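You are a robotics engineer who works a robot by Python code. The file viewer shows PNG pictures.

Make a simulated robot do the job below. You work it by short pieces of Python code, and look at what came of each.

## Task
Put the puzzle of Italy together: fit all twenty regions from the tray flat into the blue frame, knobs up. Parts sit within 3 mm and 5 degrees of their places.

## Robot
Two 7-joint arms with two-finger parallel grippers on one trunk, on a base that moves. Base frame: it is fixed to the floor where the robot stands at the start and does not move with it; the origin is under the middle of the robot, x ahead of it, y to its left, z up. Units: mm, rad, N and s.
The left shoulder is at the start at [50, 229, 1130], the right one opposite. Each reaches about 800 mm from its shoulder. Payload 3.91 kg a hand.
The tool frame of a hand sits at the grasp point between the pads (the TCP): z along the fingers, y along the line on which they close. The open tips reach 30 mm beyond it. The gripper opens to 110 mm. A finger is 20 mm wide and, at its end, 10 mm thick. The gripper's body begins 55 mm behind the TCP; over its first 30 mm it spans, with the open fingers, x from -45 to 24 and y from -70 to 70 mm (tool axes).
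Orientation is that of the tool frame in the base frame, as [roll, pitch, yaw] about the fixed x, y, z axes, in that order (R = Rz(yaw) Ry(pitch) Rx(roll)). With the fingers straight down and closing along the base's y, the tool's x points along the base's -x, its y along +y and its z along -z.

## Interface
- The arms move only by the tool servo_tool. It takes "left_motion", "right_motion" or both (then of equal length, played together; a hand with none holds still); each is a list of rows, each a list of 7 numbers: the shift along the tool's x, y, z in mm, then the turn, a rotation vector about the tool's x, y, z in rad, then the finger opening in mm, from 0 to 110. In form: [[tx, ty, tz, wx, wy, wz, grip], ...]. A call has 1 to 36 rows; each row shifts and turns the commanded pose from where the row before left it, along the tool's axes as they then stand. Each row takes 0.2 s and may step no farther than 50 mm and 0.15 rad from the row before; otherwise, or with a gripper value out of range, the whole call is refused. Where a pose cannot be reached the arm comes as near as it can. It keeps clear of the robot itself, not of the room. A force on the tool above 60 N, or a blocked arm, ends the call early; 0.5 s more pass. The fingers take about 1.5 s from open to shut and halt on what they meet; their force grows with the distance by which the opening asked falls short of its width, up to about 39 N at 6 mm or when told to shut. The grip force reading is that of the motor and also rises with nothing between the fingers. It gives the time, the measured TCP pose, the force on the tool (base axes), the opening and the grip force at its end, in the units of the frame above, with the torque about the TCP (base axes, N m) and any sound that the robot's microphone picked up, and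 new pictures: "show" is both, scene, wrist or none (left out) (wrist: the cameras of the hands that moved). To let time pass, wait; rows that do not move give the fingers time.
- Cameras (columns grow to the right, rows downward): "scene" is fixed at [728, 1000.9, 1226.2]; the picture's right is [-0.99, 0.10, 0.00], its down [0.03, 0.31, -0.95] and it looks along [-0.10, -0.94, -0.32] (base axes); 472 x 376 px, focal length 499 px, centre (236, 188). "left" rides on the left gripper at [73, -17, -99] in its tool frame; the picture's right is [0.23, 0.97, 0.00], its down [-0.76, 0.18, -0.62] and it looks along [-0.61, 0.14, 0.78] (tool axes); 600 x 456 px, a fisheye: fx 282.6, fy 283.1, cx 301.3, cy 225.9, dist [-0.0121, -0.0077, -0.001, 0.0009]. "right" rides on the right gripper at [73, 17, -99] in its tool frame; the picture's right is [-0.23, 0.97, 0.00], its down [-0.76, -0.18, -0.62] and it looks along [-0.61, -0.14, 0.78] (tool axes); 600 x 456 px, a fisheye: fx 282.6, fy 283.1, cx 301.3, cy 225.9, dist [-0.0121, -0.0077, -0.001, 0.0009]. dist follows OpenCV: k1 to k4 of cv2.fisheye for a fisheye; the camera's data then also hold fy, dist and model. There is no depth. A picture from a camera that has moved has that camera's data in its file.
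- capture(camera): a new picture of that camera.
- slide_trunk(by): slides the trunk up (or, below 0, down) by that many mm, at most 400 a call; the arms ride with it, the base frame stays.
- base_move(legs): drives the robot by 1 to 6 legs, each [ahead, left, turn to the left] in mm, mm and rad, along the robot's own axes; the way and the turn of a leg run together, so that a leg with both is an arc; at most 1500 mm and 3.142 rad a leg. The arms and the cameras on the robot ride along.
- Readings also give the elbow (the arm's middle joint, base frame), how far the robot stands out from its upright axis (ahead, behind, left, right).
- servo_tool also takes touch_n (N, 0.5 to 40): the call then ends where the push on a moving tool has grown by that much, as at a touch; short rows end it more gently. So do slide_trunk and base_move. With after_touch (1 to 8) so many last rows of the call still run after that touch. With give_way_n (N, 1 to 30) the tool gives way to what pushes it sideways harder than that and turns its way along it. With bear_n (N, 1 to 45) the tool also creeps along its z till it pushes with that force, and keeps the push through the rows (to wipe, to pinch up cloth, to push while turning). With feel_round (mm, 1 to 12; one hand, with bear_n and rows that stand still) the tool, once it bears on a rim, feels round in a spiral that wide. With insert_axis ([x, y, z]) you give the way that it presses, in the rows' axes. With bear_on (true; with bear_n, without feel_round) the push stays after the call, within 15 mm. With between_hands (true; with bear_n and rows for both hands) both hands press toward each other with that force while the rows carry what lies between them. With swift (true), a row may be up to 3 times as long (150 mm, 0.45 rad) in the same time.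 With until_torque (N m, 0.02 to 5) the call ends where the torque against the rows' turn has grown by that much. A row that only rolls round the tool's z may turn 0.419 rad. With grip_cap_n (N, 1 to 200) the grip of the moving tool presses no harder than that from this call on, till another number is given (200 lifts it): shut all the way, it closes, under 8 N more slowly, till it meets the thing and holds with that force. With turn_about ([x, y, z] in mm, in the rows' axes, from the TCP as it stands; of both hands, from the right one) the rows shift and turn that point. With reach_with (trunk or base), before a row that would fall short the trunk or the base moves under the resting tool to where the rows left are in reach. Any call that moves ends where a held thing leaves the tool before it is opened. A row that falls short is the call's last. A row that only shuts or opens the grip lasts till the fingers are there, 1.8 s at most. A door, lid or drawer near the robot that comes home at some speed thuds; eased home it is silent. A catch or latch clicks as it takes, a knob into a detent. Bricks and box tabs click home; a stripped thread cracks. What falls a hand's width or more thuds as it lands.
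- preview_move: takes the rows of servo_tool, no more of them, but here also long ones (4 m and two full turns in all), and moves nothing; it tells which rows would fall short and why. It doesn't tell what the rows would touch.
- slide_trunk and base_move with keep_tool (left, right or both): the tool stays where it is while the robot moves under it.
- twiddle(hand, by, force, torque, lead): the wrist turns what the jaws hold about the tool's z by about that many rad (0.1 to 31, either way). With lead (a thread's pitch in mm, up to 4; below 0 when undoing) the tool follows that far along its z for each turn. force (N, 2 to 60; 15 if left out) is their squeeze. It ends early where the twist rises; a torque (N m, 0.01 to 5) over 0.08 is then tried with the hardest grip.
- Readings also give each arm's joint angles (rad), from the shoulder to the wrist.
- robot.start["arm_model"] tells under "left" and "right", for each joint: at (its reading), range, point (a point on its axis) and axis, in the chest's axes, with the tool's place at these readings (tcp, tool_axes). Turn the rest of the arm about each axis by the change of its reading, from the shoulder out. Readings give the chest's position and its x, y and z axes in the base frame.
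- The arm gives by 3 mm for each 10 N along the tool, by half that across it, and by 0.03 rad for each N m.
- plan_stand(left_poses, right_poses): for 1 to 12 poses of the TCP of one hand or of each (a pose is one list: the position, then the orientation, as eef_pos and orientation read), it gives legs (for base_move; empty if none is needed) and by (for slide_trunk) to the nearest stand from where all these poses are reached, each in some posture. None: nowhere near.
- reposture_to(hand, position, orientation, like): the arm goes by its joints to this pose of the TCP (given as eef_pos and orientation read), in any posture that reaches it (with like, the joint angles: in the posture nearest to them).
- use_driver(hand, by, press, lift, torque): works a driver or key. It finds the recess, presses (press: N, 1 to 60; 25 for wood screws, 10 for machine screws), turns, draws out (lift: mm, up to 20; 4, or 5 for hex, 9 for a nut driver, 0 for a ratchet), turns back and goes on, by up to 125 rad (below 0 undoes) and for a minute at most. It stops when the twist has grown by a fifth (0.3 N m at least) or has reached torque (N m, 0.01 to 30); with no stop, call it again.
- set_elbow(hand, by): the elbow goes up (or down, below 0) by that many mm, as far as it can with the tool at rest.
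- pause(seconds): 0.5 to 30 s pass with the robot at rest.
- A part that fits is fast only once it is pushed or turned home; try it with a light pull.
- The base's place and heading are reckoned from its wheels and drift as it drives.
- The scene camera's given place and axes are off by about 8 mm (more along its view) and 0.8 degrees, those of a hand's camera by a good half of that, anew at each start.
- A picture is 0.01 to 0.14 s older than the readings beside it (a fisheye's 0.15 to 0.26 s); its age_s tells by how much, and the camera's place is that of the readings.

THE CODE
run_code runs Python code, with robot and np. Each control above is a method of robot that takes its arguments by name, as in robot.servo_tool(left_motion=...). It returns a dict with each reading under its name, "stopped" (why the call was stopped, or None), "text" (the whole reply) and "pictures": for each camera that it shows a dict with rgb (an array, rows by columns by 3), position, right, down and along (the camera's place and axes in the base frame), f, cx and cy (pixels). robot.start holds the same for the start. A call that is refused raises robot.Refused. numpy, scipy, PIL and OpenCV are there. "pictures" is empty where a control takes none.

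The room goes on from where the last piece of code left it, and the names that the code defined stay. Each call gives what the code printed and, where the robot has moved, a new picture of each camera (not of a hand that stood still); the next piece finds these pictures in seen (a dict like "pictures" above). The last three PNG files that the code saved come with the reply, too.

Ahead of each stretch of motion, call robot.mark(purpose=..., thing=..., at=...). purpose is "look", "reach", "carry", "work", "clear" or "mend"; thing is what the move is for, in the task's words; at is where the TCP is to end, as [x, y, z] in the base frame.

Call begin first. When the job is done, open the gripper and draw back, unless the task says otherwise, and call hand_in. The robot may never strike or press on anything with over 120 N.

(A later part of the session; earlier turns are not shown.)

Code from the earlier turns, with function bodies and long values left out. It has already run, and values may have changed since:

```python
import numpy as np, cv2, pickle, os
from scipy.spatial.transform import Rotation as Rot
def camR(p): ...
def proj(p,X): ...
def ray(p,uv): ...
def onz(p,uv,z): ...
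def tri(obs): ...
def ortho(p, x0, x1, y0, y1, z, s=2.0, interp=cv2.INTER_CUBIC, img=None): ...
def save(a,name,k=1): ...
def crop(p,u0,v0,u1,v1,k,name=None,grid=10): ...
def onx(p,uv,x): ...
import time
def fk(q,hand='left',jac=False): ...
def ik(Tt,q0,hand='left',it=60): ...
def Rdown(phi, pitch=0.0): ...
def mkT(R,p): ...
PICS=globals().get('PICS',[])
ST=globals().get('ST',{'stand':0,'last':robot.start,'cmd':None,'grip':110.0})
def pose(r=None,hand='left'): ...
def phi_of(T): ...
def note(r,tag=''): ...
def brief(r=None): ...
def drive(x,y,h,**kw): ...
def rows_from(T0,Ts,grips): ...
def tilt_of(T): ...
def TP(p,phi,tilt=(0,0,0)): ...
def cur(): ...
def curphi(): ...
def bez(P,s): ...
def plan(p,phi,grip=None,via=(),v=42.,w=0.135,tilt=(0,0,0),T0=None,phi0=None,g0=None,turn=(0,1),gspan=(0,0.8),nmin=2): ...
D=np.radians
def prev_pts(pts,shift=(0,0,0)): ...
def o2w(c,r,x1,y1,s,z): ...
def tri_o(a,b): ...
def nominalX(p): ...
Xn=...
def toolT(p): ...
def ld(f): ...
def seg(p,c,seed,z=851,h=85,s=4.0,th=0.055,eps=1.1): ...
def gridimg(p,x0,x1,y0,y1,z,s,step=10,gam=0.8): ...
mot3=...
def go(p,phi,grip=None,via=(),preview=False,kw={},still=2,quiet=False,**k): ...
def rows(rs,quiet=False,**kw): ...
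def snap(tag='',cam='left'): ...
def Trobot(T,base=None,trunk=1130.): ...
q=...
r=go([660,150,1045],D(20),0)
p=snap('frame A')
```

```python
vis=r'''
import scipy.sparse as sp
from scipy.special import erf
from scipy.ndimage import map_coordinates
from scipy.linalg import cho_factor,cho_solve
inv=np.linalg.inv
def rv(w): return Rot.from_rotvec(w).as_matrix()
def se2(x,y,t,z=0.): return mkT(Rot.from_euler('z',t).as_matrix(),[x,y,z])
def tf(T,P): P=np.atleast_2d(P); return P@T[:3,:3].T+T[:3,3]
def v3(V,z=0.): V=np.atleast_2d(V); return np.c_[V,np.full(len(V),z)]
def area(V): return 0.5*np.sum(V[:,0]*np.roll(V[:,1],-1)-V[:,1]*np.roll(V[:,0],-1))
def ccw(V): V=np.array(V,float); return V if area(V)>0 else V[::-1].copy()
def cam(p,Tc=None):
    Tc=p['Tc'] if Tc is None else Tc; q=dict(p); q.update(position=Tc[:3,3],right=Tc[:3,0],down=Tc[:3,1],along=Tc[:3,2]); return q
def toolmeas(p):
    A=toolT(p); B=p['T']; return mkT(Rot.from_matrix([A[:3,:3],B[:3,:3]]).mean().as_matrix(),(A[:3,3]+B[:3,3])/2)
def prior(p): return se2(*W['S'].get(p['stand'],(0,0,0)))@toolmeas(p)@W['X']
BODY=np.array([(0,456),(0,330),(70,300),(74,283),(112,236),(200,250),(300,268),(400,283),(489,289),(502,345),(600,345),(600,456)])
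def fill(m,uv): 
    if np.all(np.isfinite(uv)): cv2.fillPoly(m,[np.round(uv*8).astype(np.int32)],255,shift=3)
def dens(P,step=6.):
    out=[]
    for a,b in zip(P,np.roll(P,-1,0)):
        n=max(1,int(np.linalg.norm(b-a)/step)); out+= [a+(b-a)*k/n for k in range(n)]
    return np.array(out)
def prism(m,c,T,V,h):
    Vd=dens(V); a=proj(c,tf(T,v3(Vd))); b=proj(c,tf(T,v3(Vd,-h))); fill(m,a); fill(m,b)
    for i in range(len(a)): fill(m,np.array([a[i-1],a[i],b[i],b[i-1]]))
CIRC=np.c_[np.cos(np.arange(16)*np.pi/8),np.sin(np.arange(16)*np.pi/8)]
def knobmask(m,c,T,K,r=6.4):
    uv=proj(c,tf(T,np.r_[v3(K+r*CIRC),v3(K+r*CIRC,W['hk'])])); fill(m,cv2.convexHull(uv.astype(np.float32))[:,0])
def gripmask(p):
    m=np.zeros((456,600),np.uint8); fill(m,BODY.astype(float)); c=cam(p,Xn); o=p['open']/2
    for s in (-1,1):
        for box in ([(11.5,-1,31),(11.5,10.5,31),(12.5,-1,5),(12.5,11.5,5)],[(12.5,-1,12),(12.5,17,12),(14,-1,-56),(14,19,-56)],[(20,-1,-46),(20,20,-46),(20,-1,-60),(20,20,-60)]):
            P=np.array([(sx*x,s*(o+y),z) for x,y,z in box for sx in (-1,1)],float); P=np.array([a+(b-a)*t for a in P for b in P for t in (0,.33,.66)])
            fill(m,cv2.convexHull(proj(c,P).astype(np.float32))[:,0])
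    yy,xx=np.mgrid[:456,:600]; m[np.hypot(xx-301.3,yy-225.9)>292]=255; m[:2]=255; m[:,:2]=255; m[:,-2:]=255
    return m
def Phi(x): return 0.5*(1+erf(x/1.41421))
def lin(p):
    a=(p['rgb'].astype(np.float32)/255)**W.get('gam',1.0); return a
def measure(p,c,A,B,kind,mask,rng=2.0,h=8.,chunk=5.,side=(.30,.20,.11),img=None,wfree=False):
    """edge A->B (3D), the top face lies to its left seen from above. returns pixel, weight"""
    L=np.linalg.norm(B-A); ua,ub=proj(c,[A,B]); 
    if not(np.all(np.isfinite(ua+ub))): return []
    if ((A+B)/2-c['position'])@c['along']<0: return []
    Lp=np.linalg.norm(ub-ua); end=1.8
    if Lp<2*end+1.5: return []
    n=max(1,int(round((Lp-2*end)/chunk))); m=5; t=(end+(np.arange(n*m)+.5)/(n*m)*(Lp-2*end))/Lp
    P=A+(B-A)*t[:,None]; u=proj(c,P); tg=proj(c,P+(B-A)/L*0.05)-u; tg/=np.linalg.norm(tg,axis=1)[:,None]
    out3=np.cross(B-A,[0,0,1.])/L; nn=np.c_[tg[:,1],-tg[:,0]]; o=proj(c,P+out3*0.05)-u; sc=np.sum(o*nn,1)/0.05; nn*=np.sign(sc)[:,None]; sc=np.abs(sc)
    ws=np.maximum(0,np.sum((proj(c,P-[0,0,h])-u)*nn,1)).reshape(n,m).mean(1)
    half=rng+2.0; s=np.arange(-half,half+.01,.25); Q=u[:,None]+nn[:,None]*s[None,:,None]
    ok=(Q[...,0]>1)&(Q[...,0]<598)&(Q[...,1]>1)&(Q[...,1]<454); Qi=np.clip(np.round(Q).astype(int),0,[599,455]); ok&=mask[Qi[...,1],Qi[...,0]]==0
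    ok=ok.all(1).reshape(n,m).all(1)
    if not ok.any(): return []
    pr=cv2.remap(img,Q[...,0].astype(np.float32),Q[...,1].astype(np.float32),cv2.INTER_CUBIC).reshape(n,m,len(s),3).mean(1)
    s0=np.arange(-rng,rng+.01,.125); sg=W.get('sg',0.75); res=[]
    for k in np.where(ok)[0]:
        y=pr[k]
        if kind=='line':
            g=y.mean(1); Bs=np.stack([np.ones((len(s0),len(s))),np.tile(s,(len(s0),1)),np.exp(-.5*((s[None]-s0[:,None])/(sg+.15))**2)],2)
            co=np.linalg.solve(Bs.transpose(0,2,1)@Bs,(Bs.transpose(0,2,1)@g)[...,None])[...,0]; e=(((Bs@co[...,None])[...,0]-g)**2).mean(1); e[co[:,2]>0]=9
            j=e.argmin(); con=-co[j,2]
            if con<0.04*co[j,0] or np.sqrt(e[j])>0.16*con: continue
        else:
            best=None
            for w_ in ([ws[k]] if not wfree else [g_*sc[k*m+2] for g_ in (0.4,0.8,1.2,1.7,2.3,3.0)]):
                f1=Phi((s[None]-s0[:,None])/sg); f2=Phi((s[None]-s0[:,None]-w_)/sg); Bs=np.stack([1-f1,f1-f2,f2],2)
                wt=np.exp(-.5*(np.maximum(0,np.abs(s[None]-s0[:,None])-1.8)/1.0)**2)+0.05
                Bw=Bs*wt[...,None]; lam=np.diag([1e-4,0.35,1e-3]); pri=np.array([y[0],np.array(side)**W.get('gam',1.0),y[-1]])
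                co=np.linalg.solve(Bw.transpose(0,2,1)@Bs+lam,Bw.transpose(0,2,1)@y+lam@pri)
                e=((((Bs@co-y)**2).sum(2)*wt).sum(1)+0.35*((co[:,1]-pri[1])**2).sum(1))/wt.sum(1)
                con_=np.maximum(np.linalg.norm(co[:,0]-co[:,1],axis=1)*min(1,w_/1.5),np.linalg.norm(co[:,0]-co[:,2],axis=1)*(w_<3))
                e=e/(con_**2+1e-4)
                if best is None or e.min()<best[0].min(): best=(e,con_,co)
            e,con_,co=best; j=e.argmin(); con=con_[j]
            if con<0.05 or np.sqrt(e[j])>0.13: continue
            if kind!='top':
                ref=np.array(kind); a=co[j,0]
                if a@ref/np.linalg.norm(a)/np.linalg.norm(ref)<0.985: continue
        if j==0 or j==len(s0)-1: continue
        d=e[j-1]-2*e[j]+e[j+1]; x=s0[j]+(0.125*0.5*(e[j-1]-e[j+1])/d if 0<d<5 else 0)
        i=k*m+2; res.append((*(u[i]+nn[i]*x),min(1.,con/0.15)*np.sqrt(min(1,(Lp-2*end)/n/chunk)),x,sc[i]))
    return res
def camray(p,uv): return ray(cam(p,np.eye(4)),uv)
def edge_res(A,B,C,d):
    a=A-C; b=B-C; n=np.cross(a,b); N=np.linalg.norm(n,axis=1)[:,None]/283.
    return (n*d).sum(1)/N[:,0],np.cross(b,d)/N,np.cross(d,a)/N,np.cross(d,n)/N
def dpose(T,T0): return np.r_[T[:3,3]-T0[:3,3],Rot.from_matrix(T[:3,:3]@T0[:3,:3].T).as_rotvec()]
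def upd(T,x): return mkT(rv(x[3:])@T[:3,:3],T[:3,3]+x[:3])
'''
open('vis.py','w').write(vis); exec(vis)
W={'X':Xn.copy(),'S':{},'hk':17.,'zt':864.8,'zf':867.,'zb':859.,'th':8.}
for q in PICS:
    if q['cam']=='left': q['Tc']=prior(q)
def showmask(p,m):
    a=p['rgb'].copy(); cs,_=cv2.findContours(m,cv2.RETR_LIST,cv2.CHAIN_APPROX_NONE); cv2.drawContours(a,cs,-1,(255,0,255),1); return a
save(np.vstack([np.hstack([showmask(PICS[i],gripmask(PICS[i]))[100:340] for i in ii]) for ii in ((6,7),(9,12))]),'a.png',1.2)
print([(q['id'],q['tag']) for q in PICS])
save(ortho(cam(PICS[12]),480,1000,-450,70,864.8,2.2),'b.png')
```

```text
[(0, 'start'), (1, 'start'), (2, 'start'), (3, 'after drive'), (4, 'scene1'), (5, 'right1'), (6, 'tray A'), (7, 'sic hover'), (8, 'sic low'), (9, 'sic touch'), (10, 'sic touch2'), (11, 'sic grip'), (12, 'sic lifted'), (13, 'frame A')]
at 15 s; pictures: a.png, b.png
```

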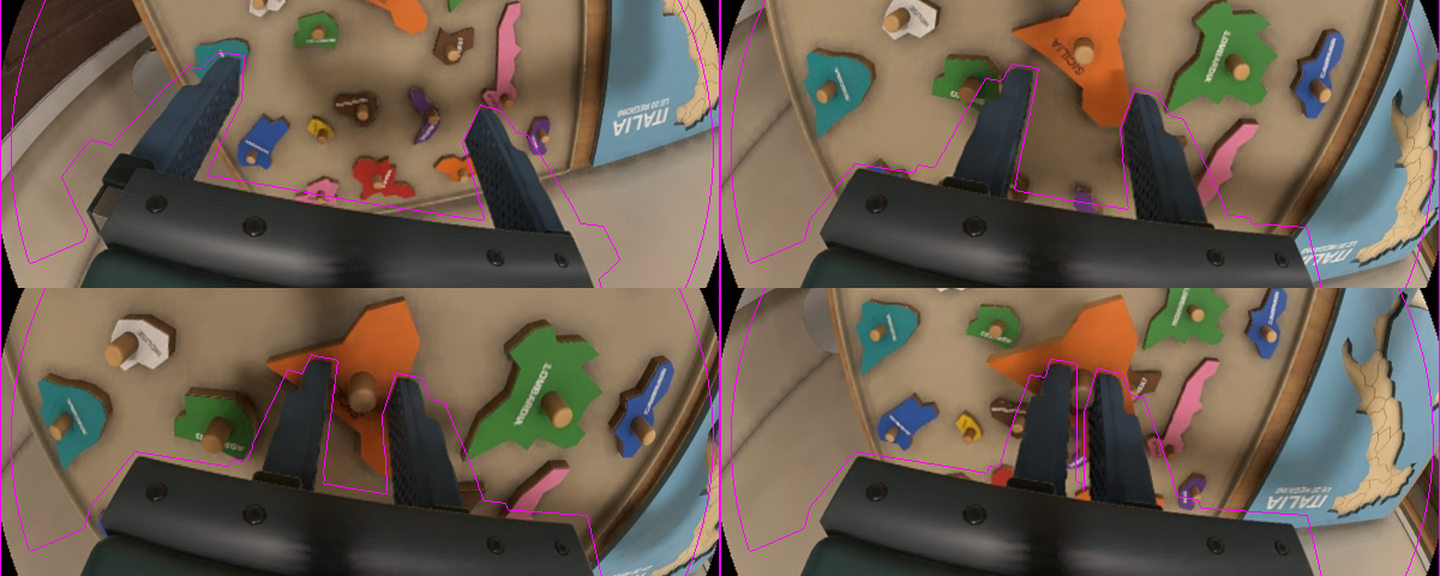

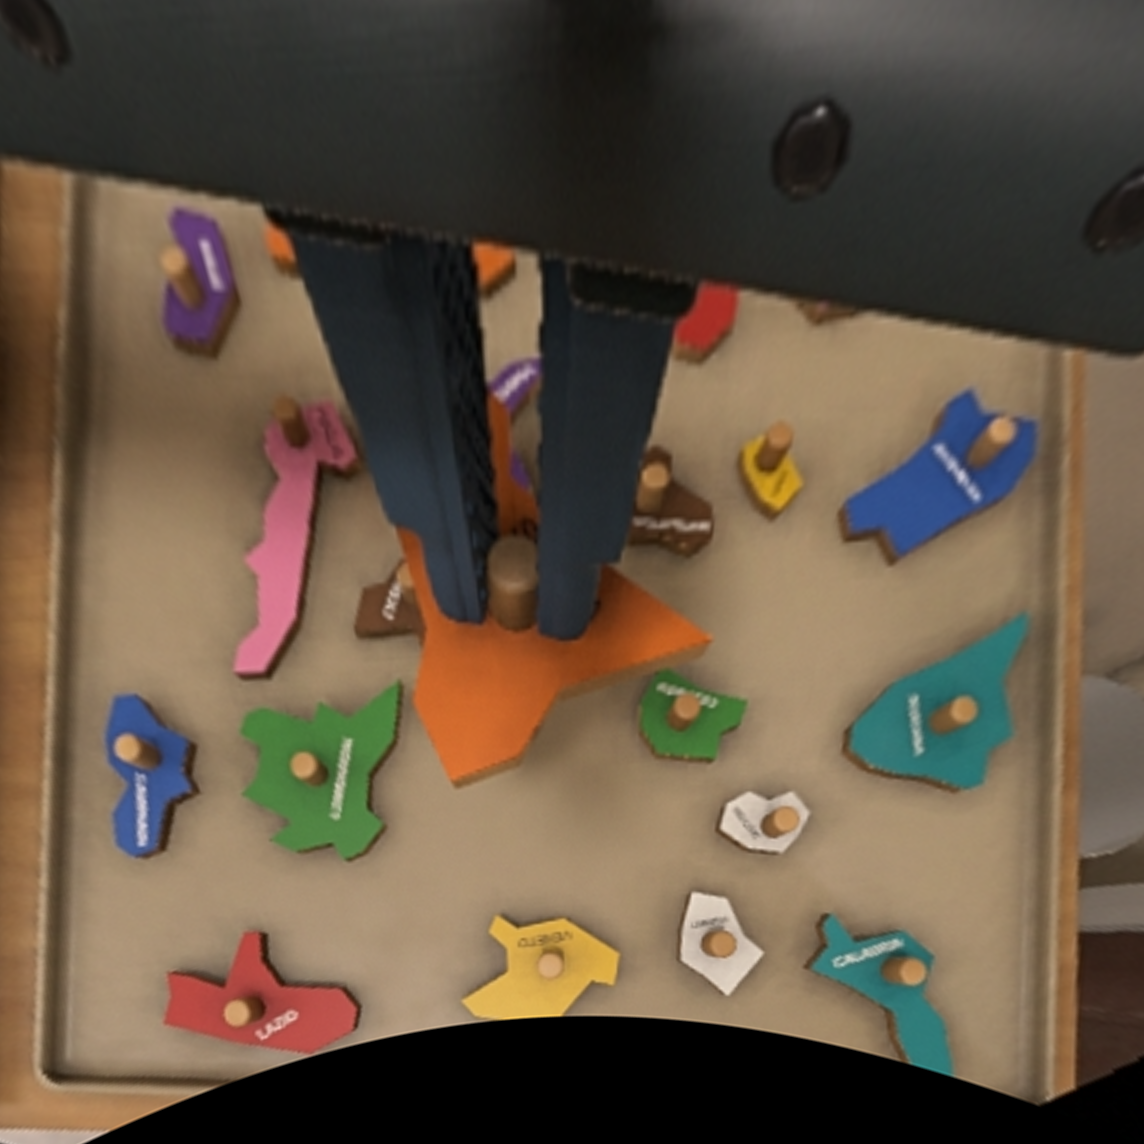

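```python
vis2=r'''
from scipy.optimize import least_squares
def gripmask(p):
    m=np.zeros((456,600),np.uint8); fill(m,BODY.astype(float)); c=cam(p,Xn); o=p['open']/2
    for s in (-1,1):
        for box in ([(11,-.6,30.5),(11,10,30.5),(11,-.6,5),(11,11,5)],[(11.5,-.6,12),(11.5,14.5,11),(12,-.6,-56),(12,16,-56)],[(13,-.6,-46),(13,18,-46),(13,-.6,-60),(13,18,-60)]):
            P=np.array([(sx*x,s*(o+y),z) for x,y,z in box for sx in (-1,1)],float); P=np.array([a+(b-a)*t for a in P for b in P for t in (0,.33,.66)])
            fill(m,cv2.convexHull(proj(c,P).astype(np.float32))[:,0])
    yy,xx=np.mgrid[:456,:600]; m[np.hypot(xx-301.3,yy-225.9)>292]=255; m[:2]=255; m[:,:2]=255; m[:,-2:]=255
    return m
# PC[name]: V (outline as it lay in the tray at the start), K (knob), until (last picture id with it untouched), pose (placed: x,y,theta about K), since
def placedT(n,pose_=None):
    x,y,t=PC[n]['pose'] if pose_ is None else pose_; K=PC[n]['K0']; return se2(x,y,t,W['zb']+W['th'])@se2(-K[0],-K[1],0)
def intray(n,p): return p['id']<=PC[n].get('until',1e9)
def isplaced(n,p): return 'pose' in PC[n] and p['id']>=PC[n].get('since',1e9)
def scene_mask(p):
    c=cam(p); m=gripmask(p)
    for n,d in PC.items():
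        if intray(n,p): knobmask(m,c,se2(0,0,0,W['zt']),d['K'])
        elif isplaced(n,p): knobmask(m,c,placedT(n),d['K'])
        elif p['id']>d.get('until',1e9) and 'H' in d and p['id']<d.get('since',1e9):
            m2=np.zeros_like(m); prism(m2,cam(p,np.eye(4)),d['H'],d['V'],W['th']); m|=cv2.dilate(m2,np.ones((3,3)))
    return m
def collect(p,rng=2.0,parts=('tray','frame','placed')):
    """rows: kind(0 tray,1 coast,2 line,3 placed), name, i, j, u, v, w, off"""
    c=cam(p); m=scene_mask(p); img=lin(p); out=[]
    if 'tray' in parts:
      for n,d in PC.items():
        if not intray(n,p) or d.get('rough'): continue
        V=v3(d['V'],W['zt']); N=len(V)
        for i in range(N):
            for r in measure(p,c,V[i],V[(i+1)%N],'top',m,rng,W['th'],img=img): out.append((0,n,i,(i+1)%N,*r))
    pl=[n for n in PC if isplaced(n,p)]
    if 'frame' in parts:
        mp=np.zeros_like(m); mt=np.zeros_like(m)
        for n in pl: prism(mp,c,placedT(n),PC[n]['V'],W['th']); prism(mt,c,placedT(n),PC[n]['V'],0.01)
        near=cv2.dilate(mt,np.ones((9,9)))
        for n,d in FR.items():
            if d.get('rough'): continue
            V=v3(d['V'],W['zf']); N=len(V)
            for i in range(N):
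                A,B=V[i],V[(i+1)%N]
                sd=(.10,.17,.20)
                for r in measure(p,c,A,B,'top',m|mp,rng,W['zf']-W['zb'],side=sd,img=img): out.append((1,n,i,(i+1)%N,*r))
                if pl and not d.get('outer'):
                    for r in measure(p,c,A,B,'top',m|~cv2.dilate(near,np.ones((13,13))),rng,W['zf']-W['zb'],side=(.08,.08,.07),img=img,wfree=True):
                        if near[int(r[1]+.5),int(r[0]+.5)]: out.append((1,n,i,(i+1)%N,r[0],r[1],r[2]*0.6,*r[3:]))
        if LN.get('E'):
            ml=m|mp; fl=np.zeros_like(m); Vd=dens(FR['main']['V']); fill(fl,proj(c,v3(Vd,W['zf']))); f2=np.zeros_like(m); fill(f2,proj(c,v3(Vd,W['zb']))); ml|=~(fl&f2)
            V=v3(LN['V'],W['zb'])
            for i,j in LN['E']:
                for r in measure(p,c,V[i],V[j],'line',ml,rng,0.,img=img,chunk=6.): out.append((2,'L',i,j,r[0],r[1],min(1,r[2]*1.5),*r[3:]))
    if 'placed' in parts:
        tops={}
        for n in pl:
            t=np.zeros_like(m); prism(t,c,placedT(n),PC[n]['V'],0.01); tops[n]=t
        sea=np.full_like(m,255)
        if pl:
            for n,d in FR.items():
                if not d.get('outer'): t=np.zeros_like(m); fill(t,proj(c,v3(dens(d['V']),W['zf']))); sea&=~t
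        for n in pl:
            oth=sea.copy()
            for k in pl:
                if k!=n: oth|=tops[k]
            near=cv2.dilate(oth,np.ones((11,11))); V=tf(placedT(n),v3(PC[n]['V'])); N=len(V)
            for i in range(N):
                for r in measure(p,c,V[i],V[(i+1)%N],'top',m|oth,rng,W['th'],img=img): out.append((3,n,i,(i+1)%N,*r))
                for r in measure(p,c,V[i],V[(i+1)%N],'top',m,rng,W['th'],side=(.10,.07,.05),img=img,wfree=True):
                    if near[int(r[1]+.5),int(r[0]+.5)]: out.append((3,n,i,(i+1)%N,r[0],r[1],r[2]*0.6,*r[3:]))
    p['obs']=out; p['rays']=camray(p,[o[4:6] for o in out]) if out else np.zeros((0,3)); return out
def ba(pics,free=('cam','V','FR','LN','z','X','S','pose'),it=6,sig=0.25,verbose=True,only=None):
    idx={}; n=0
    def alloc(k,m):
        nonlocal n; idx[k]=n; n+=m
    for p in pics:
        if 'cam' in free: alloc(('c',p['id']),6)
    used={(o[0],o[1]) for p in pics for o in p['obs']}
    for k,d in PC.items():
        if only is not None and k not in only: continue
        if 'V' in free and ((0,k) in used or (3,k) in used): alloc(('V',k),d['V'].size)
        if 'pose' in free and (3,k) in used: alloc(('P',k),3)
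    for k,d in FR.items():
        if 'FR' in free and (1,k) in used: alloc(('F',k),d['V'].size)
    if 'LN' in free and (2,'L') in used: alloc(('L',),LN['V'].size)
    if 'z' in free:
        for k in ('zt','zf','zb','th'): alloc((k,),1)
    if 'X' in free: alloc(('X',),6)
    if 'S' in free:
        for s in {p['stand'] for p in pics}:
            W['S'].setdefault(s,np.zeros(3))
            if s!=1: alloc(('S',s),3)
    start={k:(PC[k[1]]['V'].copy() if k[0]=='V' else FR[k[1]]['V'].copy() if k[0]=='F' else LN['V'].copy()) for k in idx if k[0] in 'VFL' and len(k[0])==1}
    G={}
    for p in pics:
        g={}
        for a,o in enumerate(p['obs']): g.setdefault((o[0],o[1]),[]).append((a,o[2],o[3],o[6]))
        G[p['id']]={k:(np.array([x[0] for x in v]),np.array([x[1] for x in v]),np.array([x[2] for x in v]),np.array([x[3] for x in v])) for k,v in g.items()}
    for itn in range(it):
        I=[];J=[];Vv=[];Rr=[]; nr=0; stat={}
        def put(rows,cols,val):
            rows,cols,val=np.broadcast_arrays(rows,cols,val); I.append(rows.ravel()); J.append(cols.ravel()); Vv.append(val.ravel())
        for p in pics:
            Tc=p['Tc']; dw=p['rays']@Tc[:3,:3].T; p['res']=np.zeros(len(dw))
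            for (kd,k),(a,i,j,w) in G[p['id']].items():
                T=[se2(0,0,0,W['zt']),se2(0,0,0,W['zf']),se2(0,0,0,W['zb']),None][kd] if kd<3 else placedT(k)
                V=tf(T,v3(PC[k]['V'] if kd in (0,3) else FR[k]['V'] if kd==1 else LN['V']))
                r,gA,gB,gw=edge_res(V[i],V[j],Tc[:3,3],dw[a]); p['res'][a]=r
                w=w*p.get('wt',1)/sig/np.sqrt(1+(r/(1.5*sig if itn>1 else 1.0))**2); rows=nr+np.arange(len(a))[:,None]; nr+=len(a); Rr.append(r*w); w=w[:,None]
                if ('c',p['id']) in idx: put(rows,idx[('c',p['id'])]+np.arange(6),np.c_[-gA-gB,gw]*w)
                key=('V',k) if kd in (0,3) else ('F',k) if kd==1 else ('L',)
                if key in idx:
                    put(rows,idx[key]+2*i[:,None]+np.arange(2),(gA@T[:3,:2])*w); put(rows,idx[key]+2*j[:,None]+np.arange(2),(gB@T[:3,:2])*w)
                if ('zt',) in idx:
                    for zk in (('zt',),('zf',),('zb',),('zb','th'))[kd]: put(rows,idx[(zk,)],(gA+gB)[:,2:3]*w)
                if kd==3 and ('P',k) in idx:
                    o=PC[k]['pose'][:2]; pa=V[i,:2]-o; pb=V[j,:2]-o
                    put(rows,idx[('P',k)]+np.arange(3),np.c_[(gA+gB)[:,:2],gA[:,1]*pa[:,0]-gA[:,0]*pa[:,1]+gB[:,1]*pb[:,0]-gB[:,0]*pb[:,1]]*w)
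            if ('c',p['id']) in idx:
                sg=np.array(p.get('sig',[.55]*3+[.0012]*3)); S=W['S'].get(p['stand'],np.zeros(3)); Tm=toolmeas(p)
                f=lambda Tc,X,S: dpose(Tc@inv(X),se2(*S)@Tm)/sg
                r0=f(Tc,W['X'],S); p['pres']=r0*sg; rows=nr+np.arange(6)[:,None]; nr+=6; Rr.append(r0); E=np.eye(6)*1e-5
                put(rows,idx[('c',p['id'])]+np.arange(6),np.array([(f(upd(Tc,e),W['X'],S)-r0)/1e-5 for e in E]).T)
                if ('X',) in idx: put(rows,idx[('X',)]+np.arange(6),np.array([(f(Tc,upd(W['X'],e),S)-r0)/1e-5 for e in E]).T)
                if ('S',p['stand']) in idx: put(rows,idx[('S',p['stand'])]+np.arange(3),np.array([(f(Tc,W['X'],S+e[:3])-r0)/1e-5 for e in E[:3]]).T)
        def pri(col,r,s):
            nonlocal nr; r=np.atleast_1d(r); put(nr+np.arange(len(r)),col+np.arange(len(r)),np.ones(len(r))/s); Rr.append(r/s); nr+=len(r)
        for k,c0 in idx.items():
            if k in start: pri(c0,((PC[k[1]]['V'] if k[0]=='V' else FR[k[1]]['V'] if k[0]=='F' else LN['V'])-start[k]).ravel(),1.0)
            elif k[0]=='X': pri(c0,dpose(W['X'],Xn),np.array([3.]*3+[.006]*3))
            elif k[0]=='S': pri(c0,W['S'][k[1]],np.array([30,30,.05]))
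            elif k[0]=='P': pri(c0,np.zeros(3),np.array([3,3,.1]))
            elif k[0] in('zt','zf','zb'): pri(c0,0.,3.)
            elif k[0]=='th': pri(c0,W['th']-W.get('th0',8.),.3)
        if ('zt',) in idx:
            pri(idx[('zt',)],W['zt']-W.get('zt0',864.3),0.7)
            put(nr,np.array([idx[('zf',)],idx[('zb',)]]),np.array([1,-1])/0.7); Rr.append(np.array([(W['zf']-W['zb']-W.get('dep0',8.))/0.7])); nr+=1
        Jm=sp.csr_matrix((np.concatenate(Vv),(np.concatenate(I),np.concatenate(J))),shape=(nr,n)); r=np.concatenate(Rr)
        Hh=(Jm.T@Jm).toarray(); dg=np.sqrt(np.diag(Hh)+1e-9); Hs=Hh/dg/dg[:,None]+1e-10*np.eye(n); x=-cho_solve(cho_factor(Hs),(Jm.T@r)/dg)/dg
        byid={p['id']:p for p in pics}
        for k,c0 in idx.items():
            if k[0]=='c': byid[k[1]]['Tc']=upd(byid[k[1]]['Tc'],x[c0:c0+6])
            elif k[0]=='V': PC[k[1]]['V']=PC[k[1]]['V']+x[c0:c0+PC[k[1]]['V'].size].reshape(-1,2)
            elif k[0]=='F': FR[k[1]]['V']=FR[k[1]]['V']+x[c0:c0+FR[k[1]]['V'].size].reshape(-1,2)
            elif k[0]=='L': LN['V']=LN['V']+x[c0:c0+LN['V'].size].reshape(-1,2)
            elif k[0]=='P': PC[k[1]]['pose']=PC[k[1]]['pose']+x[c0:c0+3]
            elif k[0]=='X': W['X']=upd(W['X'],x[c0:c0+6])
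            elif k[0]=='S': W['S'][k[1]]=W['S'][k[1]]+x[c0:c0+3]
            else: W[k[0]]+=x[c0]
    if verbose:
        for p in pics:
            r=p['res']; print('%3d %-16s n=%4d mad %.2f out %2d%%'%(p['id'],p['tag'],len(r),1.48*np.median(np.abs(r)) if len(r) else 0,100*np.mean(np.abs(r)>.7) if len(r) else 0),'tool-read',p['pres'][:3].round(2) if 'pres' in p else '',np.degrees(p['pres'][3:]).round(2) if 'pres' in p else '')
        if 'X' in free or 'z' in free:
            d=dpose(W['X'],Xn); print('X',d[:3].round(2),np.degrees(d[3:]).round(2),{k:round(W[k],2) for k in ('zt','zf','zb','th')})
    return Hh,idx
def overlay(p,x0,x1,y0,y1,z,s,pts=True,extra=(),gam=0.8):
    c=cam(p); a=np.clip(255*(ortho(c,x0,x1,y0,y1,z,s)/255.)**gam,0,255).astype(np.uint8).copy()
    def px(P): 
        C=c['position']; P=C+(P-C)*((z-C[2])/(P[:,2]-C[2]))[:,None]; return np.round(np.c_[(y1-P[:,1])*s,(x1-P[:,0])*s]*8).astype(np.int32)
    def pl(P,col,cl=True): cv2.polylines(a,[px(P)],cl,col,1,cv2.LINE_AA,3)
    for n,d in PC.items():
        T=se2(0,0,0,W['zt']) if intray(n,p) else placedT(n) if isplaced(n,p) else None
        if T is not None: pl(tf(T,v3(d['V'])),(255,255,255)); pl(tf(T,v3(d['K']+6*CIRC,W['hk'])),(0,255,255))
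    for n,d in FR.items(): pl(v3(d['V'],W['zf']),(255,0,0))
    for i,j in LN.get('E',[]): pl(v3(LN['V'][[i,j]],W['zb']),(255,0,255),False)
    for P,col in extra: pl(P,col)
    if pts and p.get('obs'):
        for q,r in zip(px(onz(c,[o[4:6] for o in p['obs']],z)),p['res'] if len(p.get('res',[]))==len(p['obs']) else np.zeros(len(p['obs']))):
            cv2.circle(a,tuple(int(v) for v in q),14,(0,255,0) if abs(r)<.5 else (255,0,0),-1,cv2.LINE_AA,3)
    return a
def dump():
    pickle.dump(dict(W=W,PC=PC,FR=FR,LN=LN,ST={k:v for k,v in ST.items() if k!='last'},Tc={p['id']:p.get('Tc') for p in PICS}),open('st/state.pkl','wb'))
'''
open('vis2.py','w').write(vis2); exec(vis2)
def opx(p,pts,x1,y1,s,z): pts=np.array(pts,float); return proj(p,np.c_[x1-pts[:,1]/s,y1-pts[:,0]/s,np.full(len(pts),z)])
p12=cam(PICS[12]); Wp={}
for n,a in dict(lomb=(401,680),ur=(764,951),ub=(727,995),laz=(169,971),tos=(1028,613),sar=(972,388),mar=(176,209),pug=(235,672)).items(): Wp[n]=o2w(*a,1000,70,2.2,864.8)
obs={7:((760,40,3,851),dict(lomb=(443,194),ur=(967,576),ub=(915,638),laz=(119,610),tos=(1343,84))),
 9:((760,40,3,851),dict(lomb=(436,175),ur=(980,579),ub=(926,642),laz=(90,608),tos=(1375,72))),
 3:((760,40,3,851),dict(lomb=(447,189),ur=(964,573),ub=(910,636),laz=(122,600),pug=(215,176))),
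 6:((1020,70,2,866),dict(lomb=(362,657),ur=(693,902),ub=(662,941),sar=(879,393),mar=(158,225),pug=(212,649)))}
for i,(g,o) in obs.items():
    q=PICS[i]; uv=opx(q,list(o.values()),*g); X=np.array([Wp[k] for k in o]); T0=prior(q)
    f=lambda x:np.r_[(proj(cam(q,upd(T0,x)),X)-uv).ravel(),x[3:]/0.005]
    s=least_squares(f,np.zeros(6)); q['Tc']=upd(T0,s.x); print(i,s.x[:3],np.degrees(s.x[3:]),s.fun.round(1))
```

```text
7 [ 0.03 -0.51  4.66] [ 0.22  0.04 -0.42] [-0.7  0.5  0.1  0.3  0.3 -0.3  0.4  0.  -0.2 -0.7  0.8  0.1 -1.5]
9 [-1.13 -0.24  1.7 ] [-0.   -0.11 -0.08] [-0.5  0.6 -0.1  0.7  0.5 -1.  -0.  -0.4  0.1  0.1 -0.  -0.4 -0.3]
3 [ 5.72 -2.59  0.17] [-0.03  0.01  0.05] [-0.3  0.3  0.2 -0.   0.1  0.3  0.1 -0.3 -0.  -0.3 -0.1  0.   0.2]
6 [-0.94  0.71 -1.86] [-0.12 -0.03 -0.1 ] [-0.5  0.5 -0.2  0.1  0.7 -0.7 -0.3  0.6  0.1 -0.6 -0.1  0.1 -0.4 -0.1 -0.4]
at 15 s; pictures: none, as the robot has not moved
```

```python
def fromo(i,pts,g,z,nominal=True): 
    q=PICS[i]; return onz(cam(q),opx(q if nominal else cam(q),pts,*g),z)[:,:2]
gH=(760,40,3,851); zt=W['zt']
seed={
'Sicilia':(7,[(756,353),(653,386),(626,434),(581,449),(553,395),(559,345),(519,193),(531,154),(582,153),(619,193),(620,239)],(624,328)),
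'Lombardia':(7,[(443,194),(439,260),(401,327),(399,372),(422,398),(388,437),(367,449),(350,425),(303,439),(264,421),(292,394),(223,357),(240,334),(246,291),(220,270),(226,245),(249,233),(319,253),(330,226),(376,246)],(323,326)),
'Campania':(7,[(42,219),(72,218),(104,257),(146,281),(138,322),(148,352),(116,368),(102,433),(76,447),(46,433),(40,388),(59,346),(33,312),(32,260)],(87,304)),
'Toscana':(7,[(1343,84),(1309,180),(1323,262),(1286,282),(1279,335),(1249,342),(1190,321),(1145,316),(1104,301),(1088,285),(1090,249),(1153,188),(1266,140)],(1222,242)),
'Molise':(7,[(944,346),(970,360),(1005,346),(1031,375),(992,432),(939,425),(903,397),(910,366)],(979,394)),
'Umbria':(7,[(863,490),(911,497),(934,556),(967,576),(915,638),(847,585),(847,552)],(896,566)),
'Abruzzo':(9,[(829,152),(890,190),(954,203),(943,236),(915,252),(908,289),(820,283),(797,246),(797,206)],(856,229)),
'Lazio':(3,[(122,600),(203,622),(226,543),(250,543),(255,590),(274,622),(366,622),(390,658),(383,685),(330,715),(226,700),(118,672),(125,630)],(238,648)),
'Veneto':(3,[(586,521),(616,535),(682,525),(758,573),(750,620),(720,613),(660,692),(671,728),(622,762),(597,761),(603,735),(621,705),(597,665),(560,665),(538,644),(598,604),(597,567),(574,547)],(660,587)),
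'Calabria':(3,[(1058,522),(1090,556),(1166,543),(1205,577),(1187,636),(1220,677),(1227,750),(1205,770),(1183,757),(1152,690),(1147,655),(1033,595),(1057,563),(1046,537)],(1150,597))}
PC={};FR={};LN={}
for n,(i,pts,k) in seed.items():
    K=fromo(i,[k],gH,zt)[0]; PC[n]=dict(V=ccw(fromo(i,pts,gH,zt)),K=K,K0=K.copy())
PC['Sicilia']['until']=10
g13=(1000,530,2.2,860)
def hole(V): return ccw(V)[::-1].copy()   # the blue top lies to the left
FR['sic']=dict(V=hole(fromo(13,[(698,933),(668,1012),(678,1050),(668,1080),(625,1068),(597,1040),(492,994),(479,966),(499,937),(541,934),(576,956)],g13,867)))
FR['sar']=dict(V=hole(fromo(13,[(268,641),(297,668),(310,712),(289,840),(250,838),(235,862),(205,848),(212,790),(211,730),(192,695),(197,672),(232,680)],g13,867)))
for i in (3,6,7): PICS[i]['sig']=[6.]*3+[.01]*3
def fit_held(p,n,H0=None,tilt=0.004,zs=0.4,rng=3.,verbose=True):
    """pose of the held piece in the camera's axes"""
    d=PC[n]; H=(H0 if H0 is not None else d['H']).copy(); Hp=H.copy(); c=cam(p,np.eye(4)); m=gripmask(p); img=lin(p); K=v3(d['K'])[0]; N=len(d['V'])
    def Hx(x): return Hp@mkT(np.eye(3),K+x[:3])@mkT(rv(x[3:]),[0,0,0])@mkT(np.eye(3),-K)
    x=np.zeros(6)
    for rg in (rng,2.,1.5):
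        H=Hx(x); c=cam(p,inv(H)); mm=m.copy(); knobmask(mm,c,np.eye(4),d['K']); V=v3(d['V']); ob=[]
        for i in range(N):
            for r in measure(p,c,V[i],V[(i+1)%N],'top',mm,rg,W['th'],img=img): ob.append((i,(i+1)%N,*r))
        ob=np.array(ob); dr=camray(p,ob[:,2:4]); ii=ob[:,0].astype(int); jj=ob[:,1].astype(int)
        def f(x):
            P=tf(Hx(x),V); r=edge_res(P[ii],P[jj],np.zeros(3),dr)[0]*ob[:,4]/0.3
            return np.r_[np.sign(r)*np.sqrt(2*2.25*np.log1p(r*r/4.5)),x/np.array([3,3,zs,tilt,tilt,.1])]
        s=least_squares(f,x); x=s.x
    P=tf(Hx(x),V); r=edge_res(P[ii],P[jj],np.zeros(3),dr)[0]; sd=np.sqrt(np.diag(inv(s.jac.T@s.jac)))
    if verbose: print('held n=%d mad %.2f'%(len(r),1.48*np.median(np.abs(r))),'d',x[:3].round(2),np.degrees(x[3:]).round(2),'sd',sd[:3].round(2),np.degrees(sd[3:]).round(2))
    p['hobs']=(ob,r); return Hx(x)
PC['Sicilia']['H']=inv(PICS[11]['Tc'])@se2(0,0,0,W['zt'])
use=[PICS[i] for i in (3,6,7,9,11,12,13)]
t0=time.time()
for rng in (3,2.5,2):
    for q in use: collect(q,rng)
    ba(use,verbose=rng==2)
print(time.time()-t0)
save(overlay(PICS[7],500,730,-400,30,W['zt'],3.3),'a.png'); save(overlay(PICS[12],500,730,-400,30,W['zt'],3.3),'b.png'); save(overlay(PICS[13],500,730,150,470,W['zf'],4),'c.png')
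```

```text
3 after drive      n= 113 mad 0.14 out  2% tool-read [ 6.38 -2.32 -3.17] [-0.02  0.05  0.08]
  6 tray A           n= 169 mad 0.13 out  1% tool-read [-1.02  0.97 -3.48] [-0.22  0.05 -0.17]
  7 sic hover        n= 304 mad 0.10 out  2% tool-read [ 0.31 -0.89  3.66] [ 0.43 -0.01 -0.35]
  9 sic touch        n= 295 mad 0.10 out  0% tool-read [-0.13 -0.2   0.66] [ 0.05 -0.02  0.  ]
 11 sic grip         n= 253 mad 0.07 out  1% tool-read [-0.13 -0.17  1.33] [-0.04 -0.02  0.  ]
 12 sic lifted       n= 191 mad 0.10 out  0% tool-read [ 0.17  0.08 -2.05] [-0.01  0.   -0.02]
 13 frame A          n=  61 mad 0.06 out  3% tool-read [-0.14  0.2   0.09] [-0.01  0.01  0.02]
X [ 1.88 -0.72  0.11] [-0.05 -0.42 -0.04] {'zt': np.float64(864.3), 'zf': np.float64(868.02), 'zb': np.float64(860.02), 'th': np.float64(8.0)}
4.842709302902222
at 15 s; pictures: a.png, b.png, c.png
```

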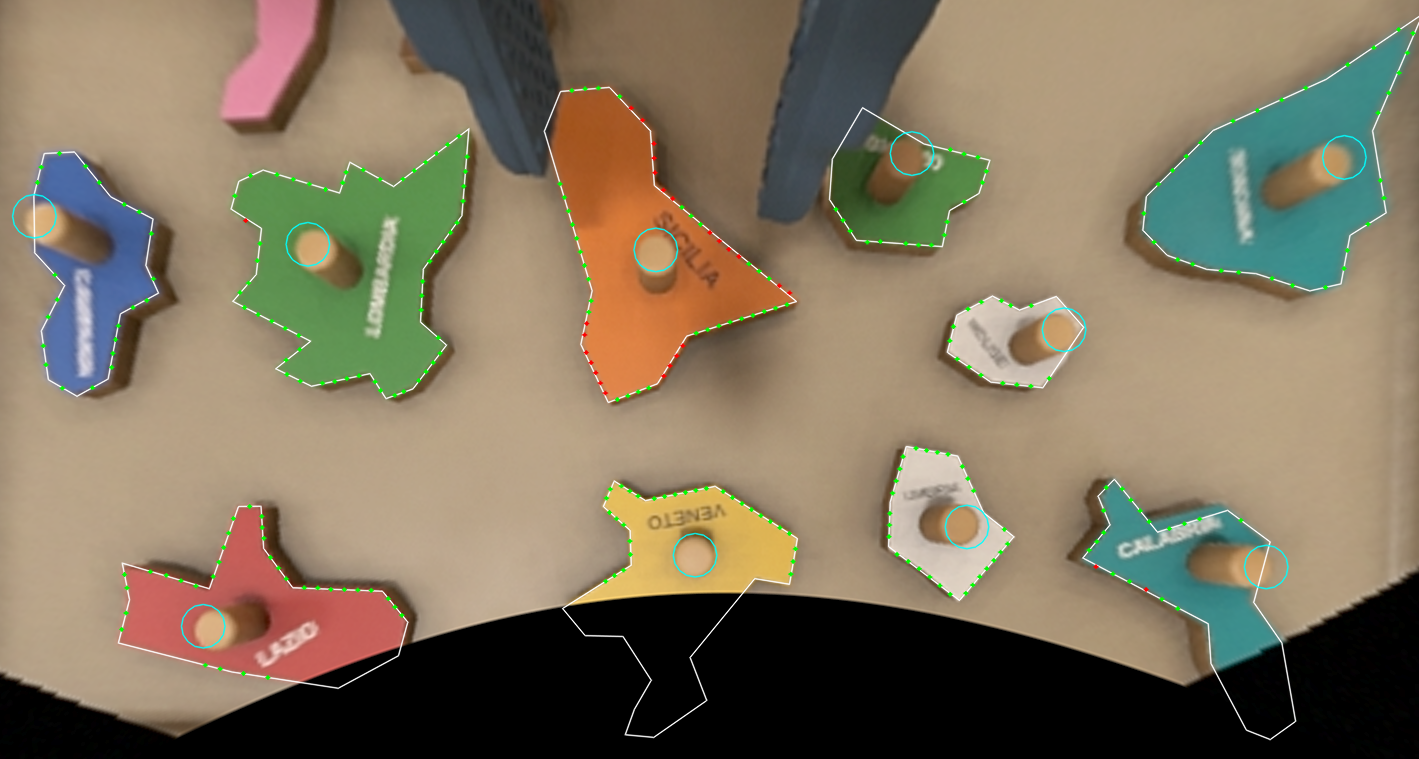

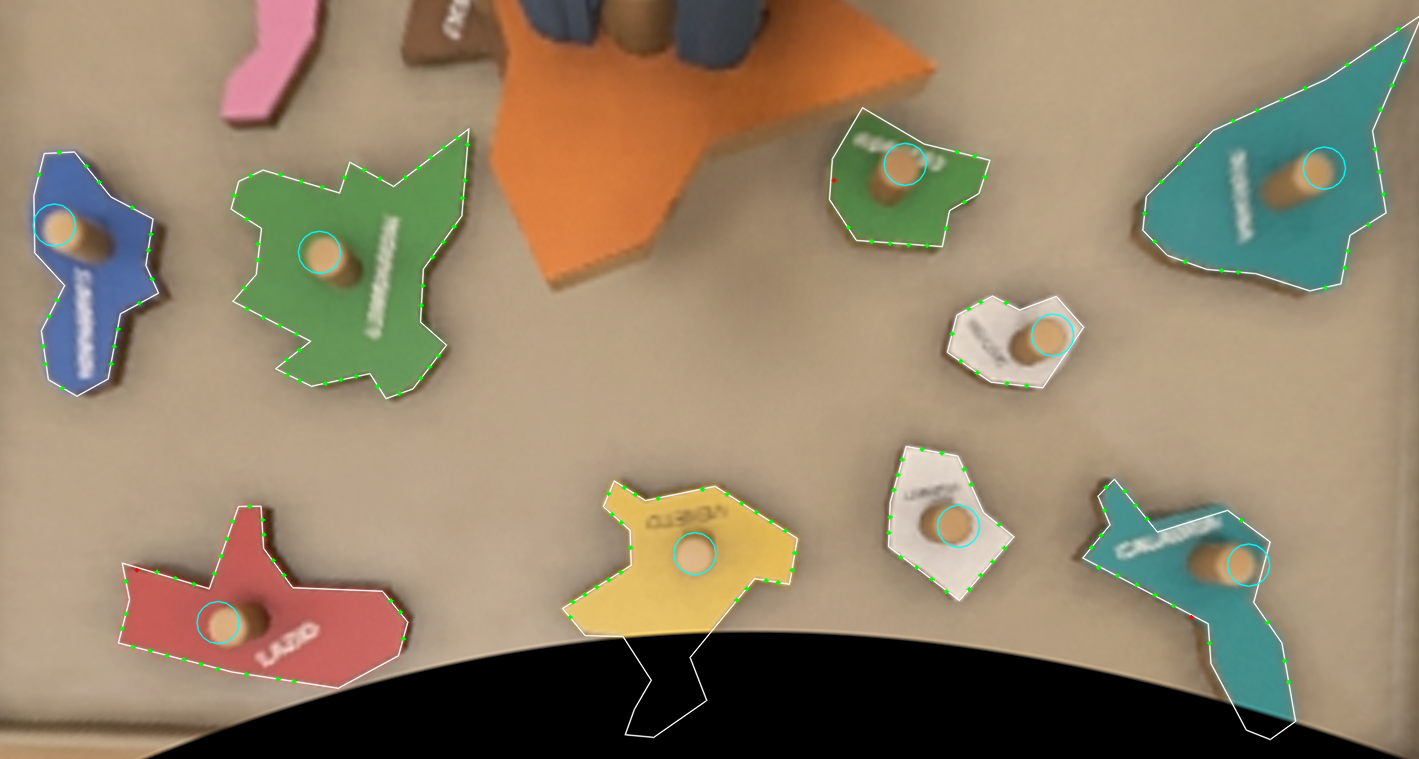

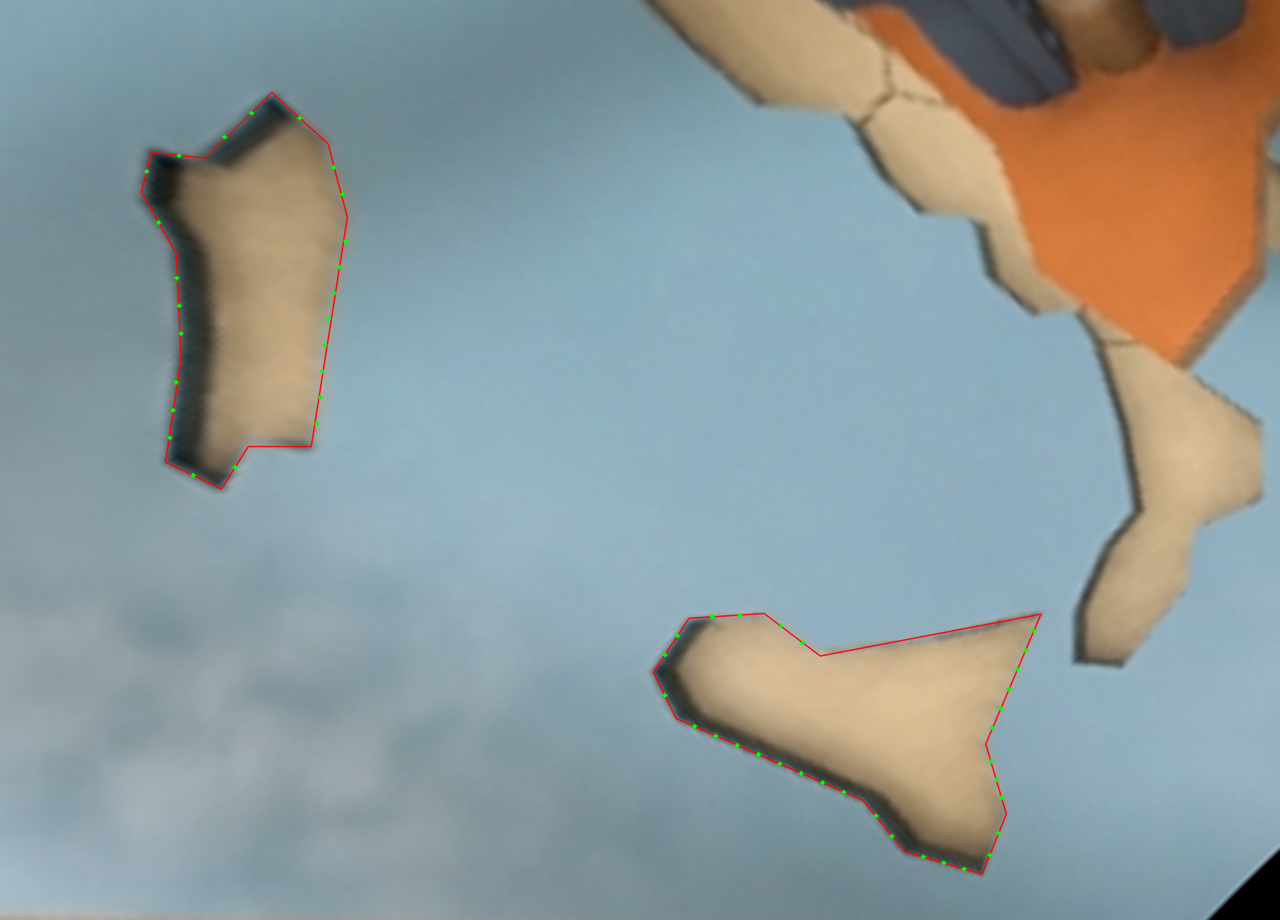

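```python
vis3=r'''
def segdist(P,V):
    """signed distance of points to a ccw polygon (inside > 0)"""
    A=V; B=np.roll(V,-1,0); E=B-A; t=np.clip((((P[:,None]-A)*E).sum(2))/(E*E).sum(1),0,1); Dv=P[:,None]-(A+t[...,None]*E); d=np.linalg.norm(Dv,axis=2).min(1)
    y=P[:,1:2]; x=P[:,0:1]; cr=((A[:,1]>y)!=(B[:,1]>y))&(x<(B[:,0]-A[:,0])*(y-A[:,1])/(B[:,1]-A[:,1]+1e-12)+A[:,0])
    return np.where(cr.sum(1)%2==1,d,-d)
def at(n,ps,V=None): return tf(placedT(n,ps),v3(PC[n]['V'] if V is None else V))[:,:2]
def match(n,cell,ps=None,gap=1.0):
    cell=ccw(cell); Vd=dens(PC[n]['V'],1.5); best=None
    if ps is None:
        cd=dens(cell,1.5).mean(0); st=[]
        for t in np.arange(0,360,10):
            x=np.array([0,0,D(t)]); x[:2]=cd-at(n,x,Vd).mean(0); st.append((np.abs(segdist(at(n,x,Vd),cell)-gap).mean(),x))
        st=[x for _,x in sorted(st,key=lambda a:a[0])[:3]]
    else: st=[np.array(ps,float)]
    for x in st:
        s=least_squares(lambda x:segdist(at(n,x[:3],Vd),cell)-x[3],np.r_[x,gap],loss='soft_l1',f_scale=0.3)
        if best is None or s.cost<best.cost: best=s
    x=best.x; x[2]=(x[2]+np.pi)%(2*np.pi)-np.pi
    return x[:3],x[3],best.fun
def tool_for(n,ps,dz=0.):
    """tool pose that puts the held piece at ps, dz above its seat"""
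    T=placedT(n,ps); T[2,3]+=dz; return T@inv(PC[n]['H'])@inv(W['X'])
'''
open('vis3.py','w').write(vis3); exec(vis3)
W['hk']=15.; PC['Sicilia']['until']=7; PICS[12]['sig']=[.6,.6,5]+[.0012]*3
for i in (8,9,10): PICS[i]['hide']=True
PC['Sicilia']['H']=fit_held(PICS[11],'Sicilia',inv(PICS[11]['Tc'])@se2(0,0,0,W['zt']))
for i in (12,13): fit_held(PICS[i],'Sicilia',tilt=.02,zs=1)
use=[PICS[i] for i in (3,6,7,9,11,12,13)]
for q in use: collect(q,2)
ba(use)
PC['Sicilia']['H']=fit_held(PICS[11],'Sicilia',inv(PICS[11]['Tc'])@se2(0,0,0,W['zt']))
ps,g,res=match('Sicilia',FR['sic']['V']); print(ps[:2],np.degrees(ps[2]),g,res.std())
Tt=tool_for('Sicilia',ps); print(Tt[:3,3],np.degrees(phi_of(Tt)),np.degrees(tilt_of(Tt)))
print(go([595,215,975],D(30),0,preview=True))
r=go([595,215,975],D(30),0)
p=snap('sic way'); p['Tc']=prior(p)
save(overlay(p,480,760,80,470,W['zf'],3.5),'a.png')
```

```text
held n=45 mad 0.12 d [ 0.15 -0.12 -0.05] [0.04 0.11 0.34] sd [0.08 0.05 0.21] [0.2  0.22 0.11]
held n=29 mad 0.19 d [-0.09  0.18 -0.33] [-0.27  1.51  0.39] sd [0.16 0.1  0.28] [0.41 0.83 0.24]
held n=21 mad 0.22 d [ 0.09  0.31 -0.68] [-0.56  1.37  0.69] sd [0.29 0.17 0.49] [0.56 0.97 0.3 ]
  3 after drive      n= 114 mad 0.14 out  1% tool-read [ 6.24 -2.41 -4.3 ] [-0.01 -0.01  0.08]
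  6 tray A           n= 170 mad 0.10 out  1% tool-read [-1.58  0.74 -4.39] [-0.18 -0.1  -0.17]
  7 sic hover        n= 306 mad 0.08 out  0% tool-read [ 0.24 -1.04  2.77] [ 0.46 -0.06 -0.34]
  9 sic touch        n= 246 mad 0.07 out  0% tool-read [-0.07 -0.18 -0.22] [0.04 0.   0.01]
 11 sic grip         n= 257 mad 0.07 out  1% tool-read [-0.1  -0.21  0.45] [-0.04 -0.02  0.01]
 12 sic lifted       n= 191 mad 0.08 out  0% tool-read [ 0.21  0.12 -3.06] [-0.02 -0.   -0.01]
 13 frame A          n=  61 mad 0.05 out  3% tool-read [-0.23  0.18 -0.12] [0.01 0.01 0.  ]
X [ 1.93 -0.48 -0.66] [-0.01 -0.42 -0.02] {'zt': np.float64(864.26), 'zf': np.float64(868.68), 'zb': np.float64(860.68), 'th': np.float64(8.0)}
held n=47 mad 0.11 d [0.13 0.29 0.2 ] [-0.11  0.03  0.05] sd [0.09 0.05 0.21] [0.2  0.22 0.09]
[548.9  245.08] 49.49347527110722 0.7200872008378891 0.11558553017059503
[550.91 247.83 901.12] 39.44323377967669 [ 0.02 -0.04 -0.  ]
('every row is in reach', 7)
t 16.5 p [594.8 214.6 975.1] phi 30.17 zax [-1.  1.] F [0.4, -0.6, -0.3] M [0.0, 0.0, -0.02] open 10.6 38.7 q [1.347, 2.459, -1.991, 2.393, -1.883, 1.066, -1.585] elb [446.7, 428.4, 1314.2] stop None
  err [-0.2 -0.4  0.1] [0.08 0.05 0.17] rows 7
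at 17 s; pictures: scene, left, a.png
```

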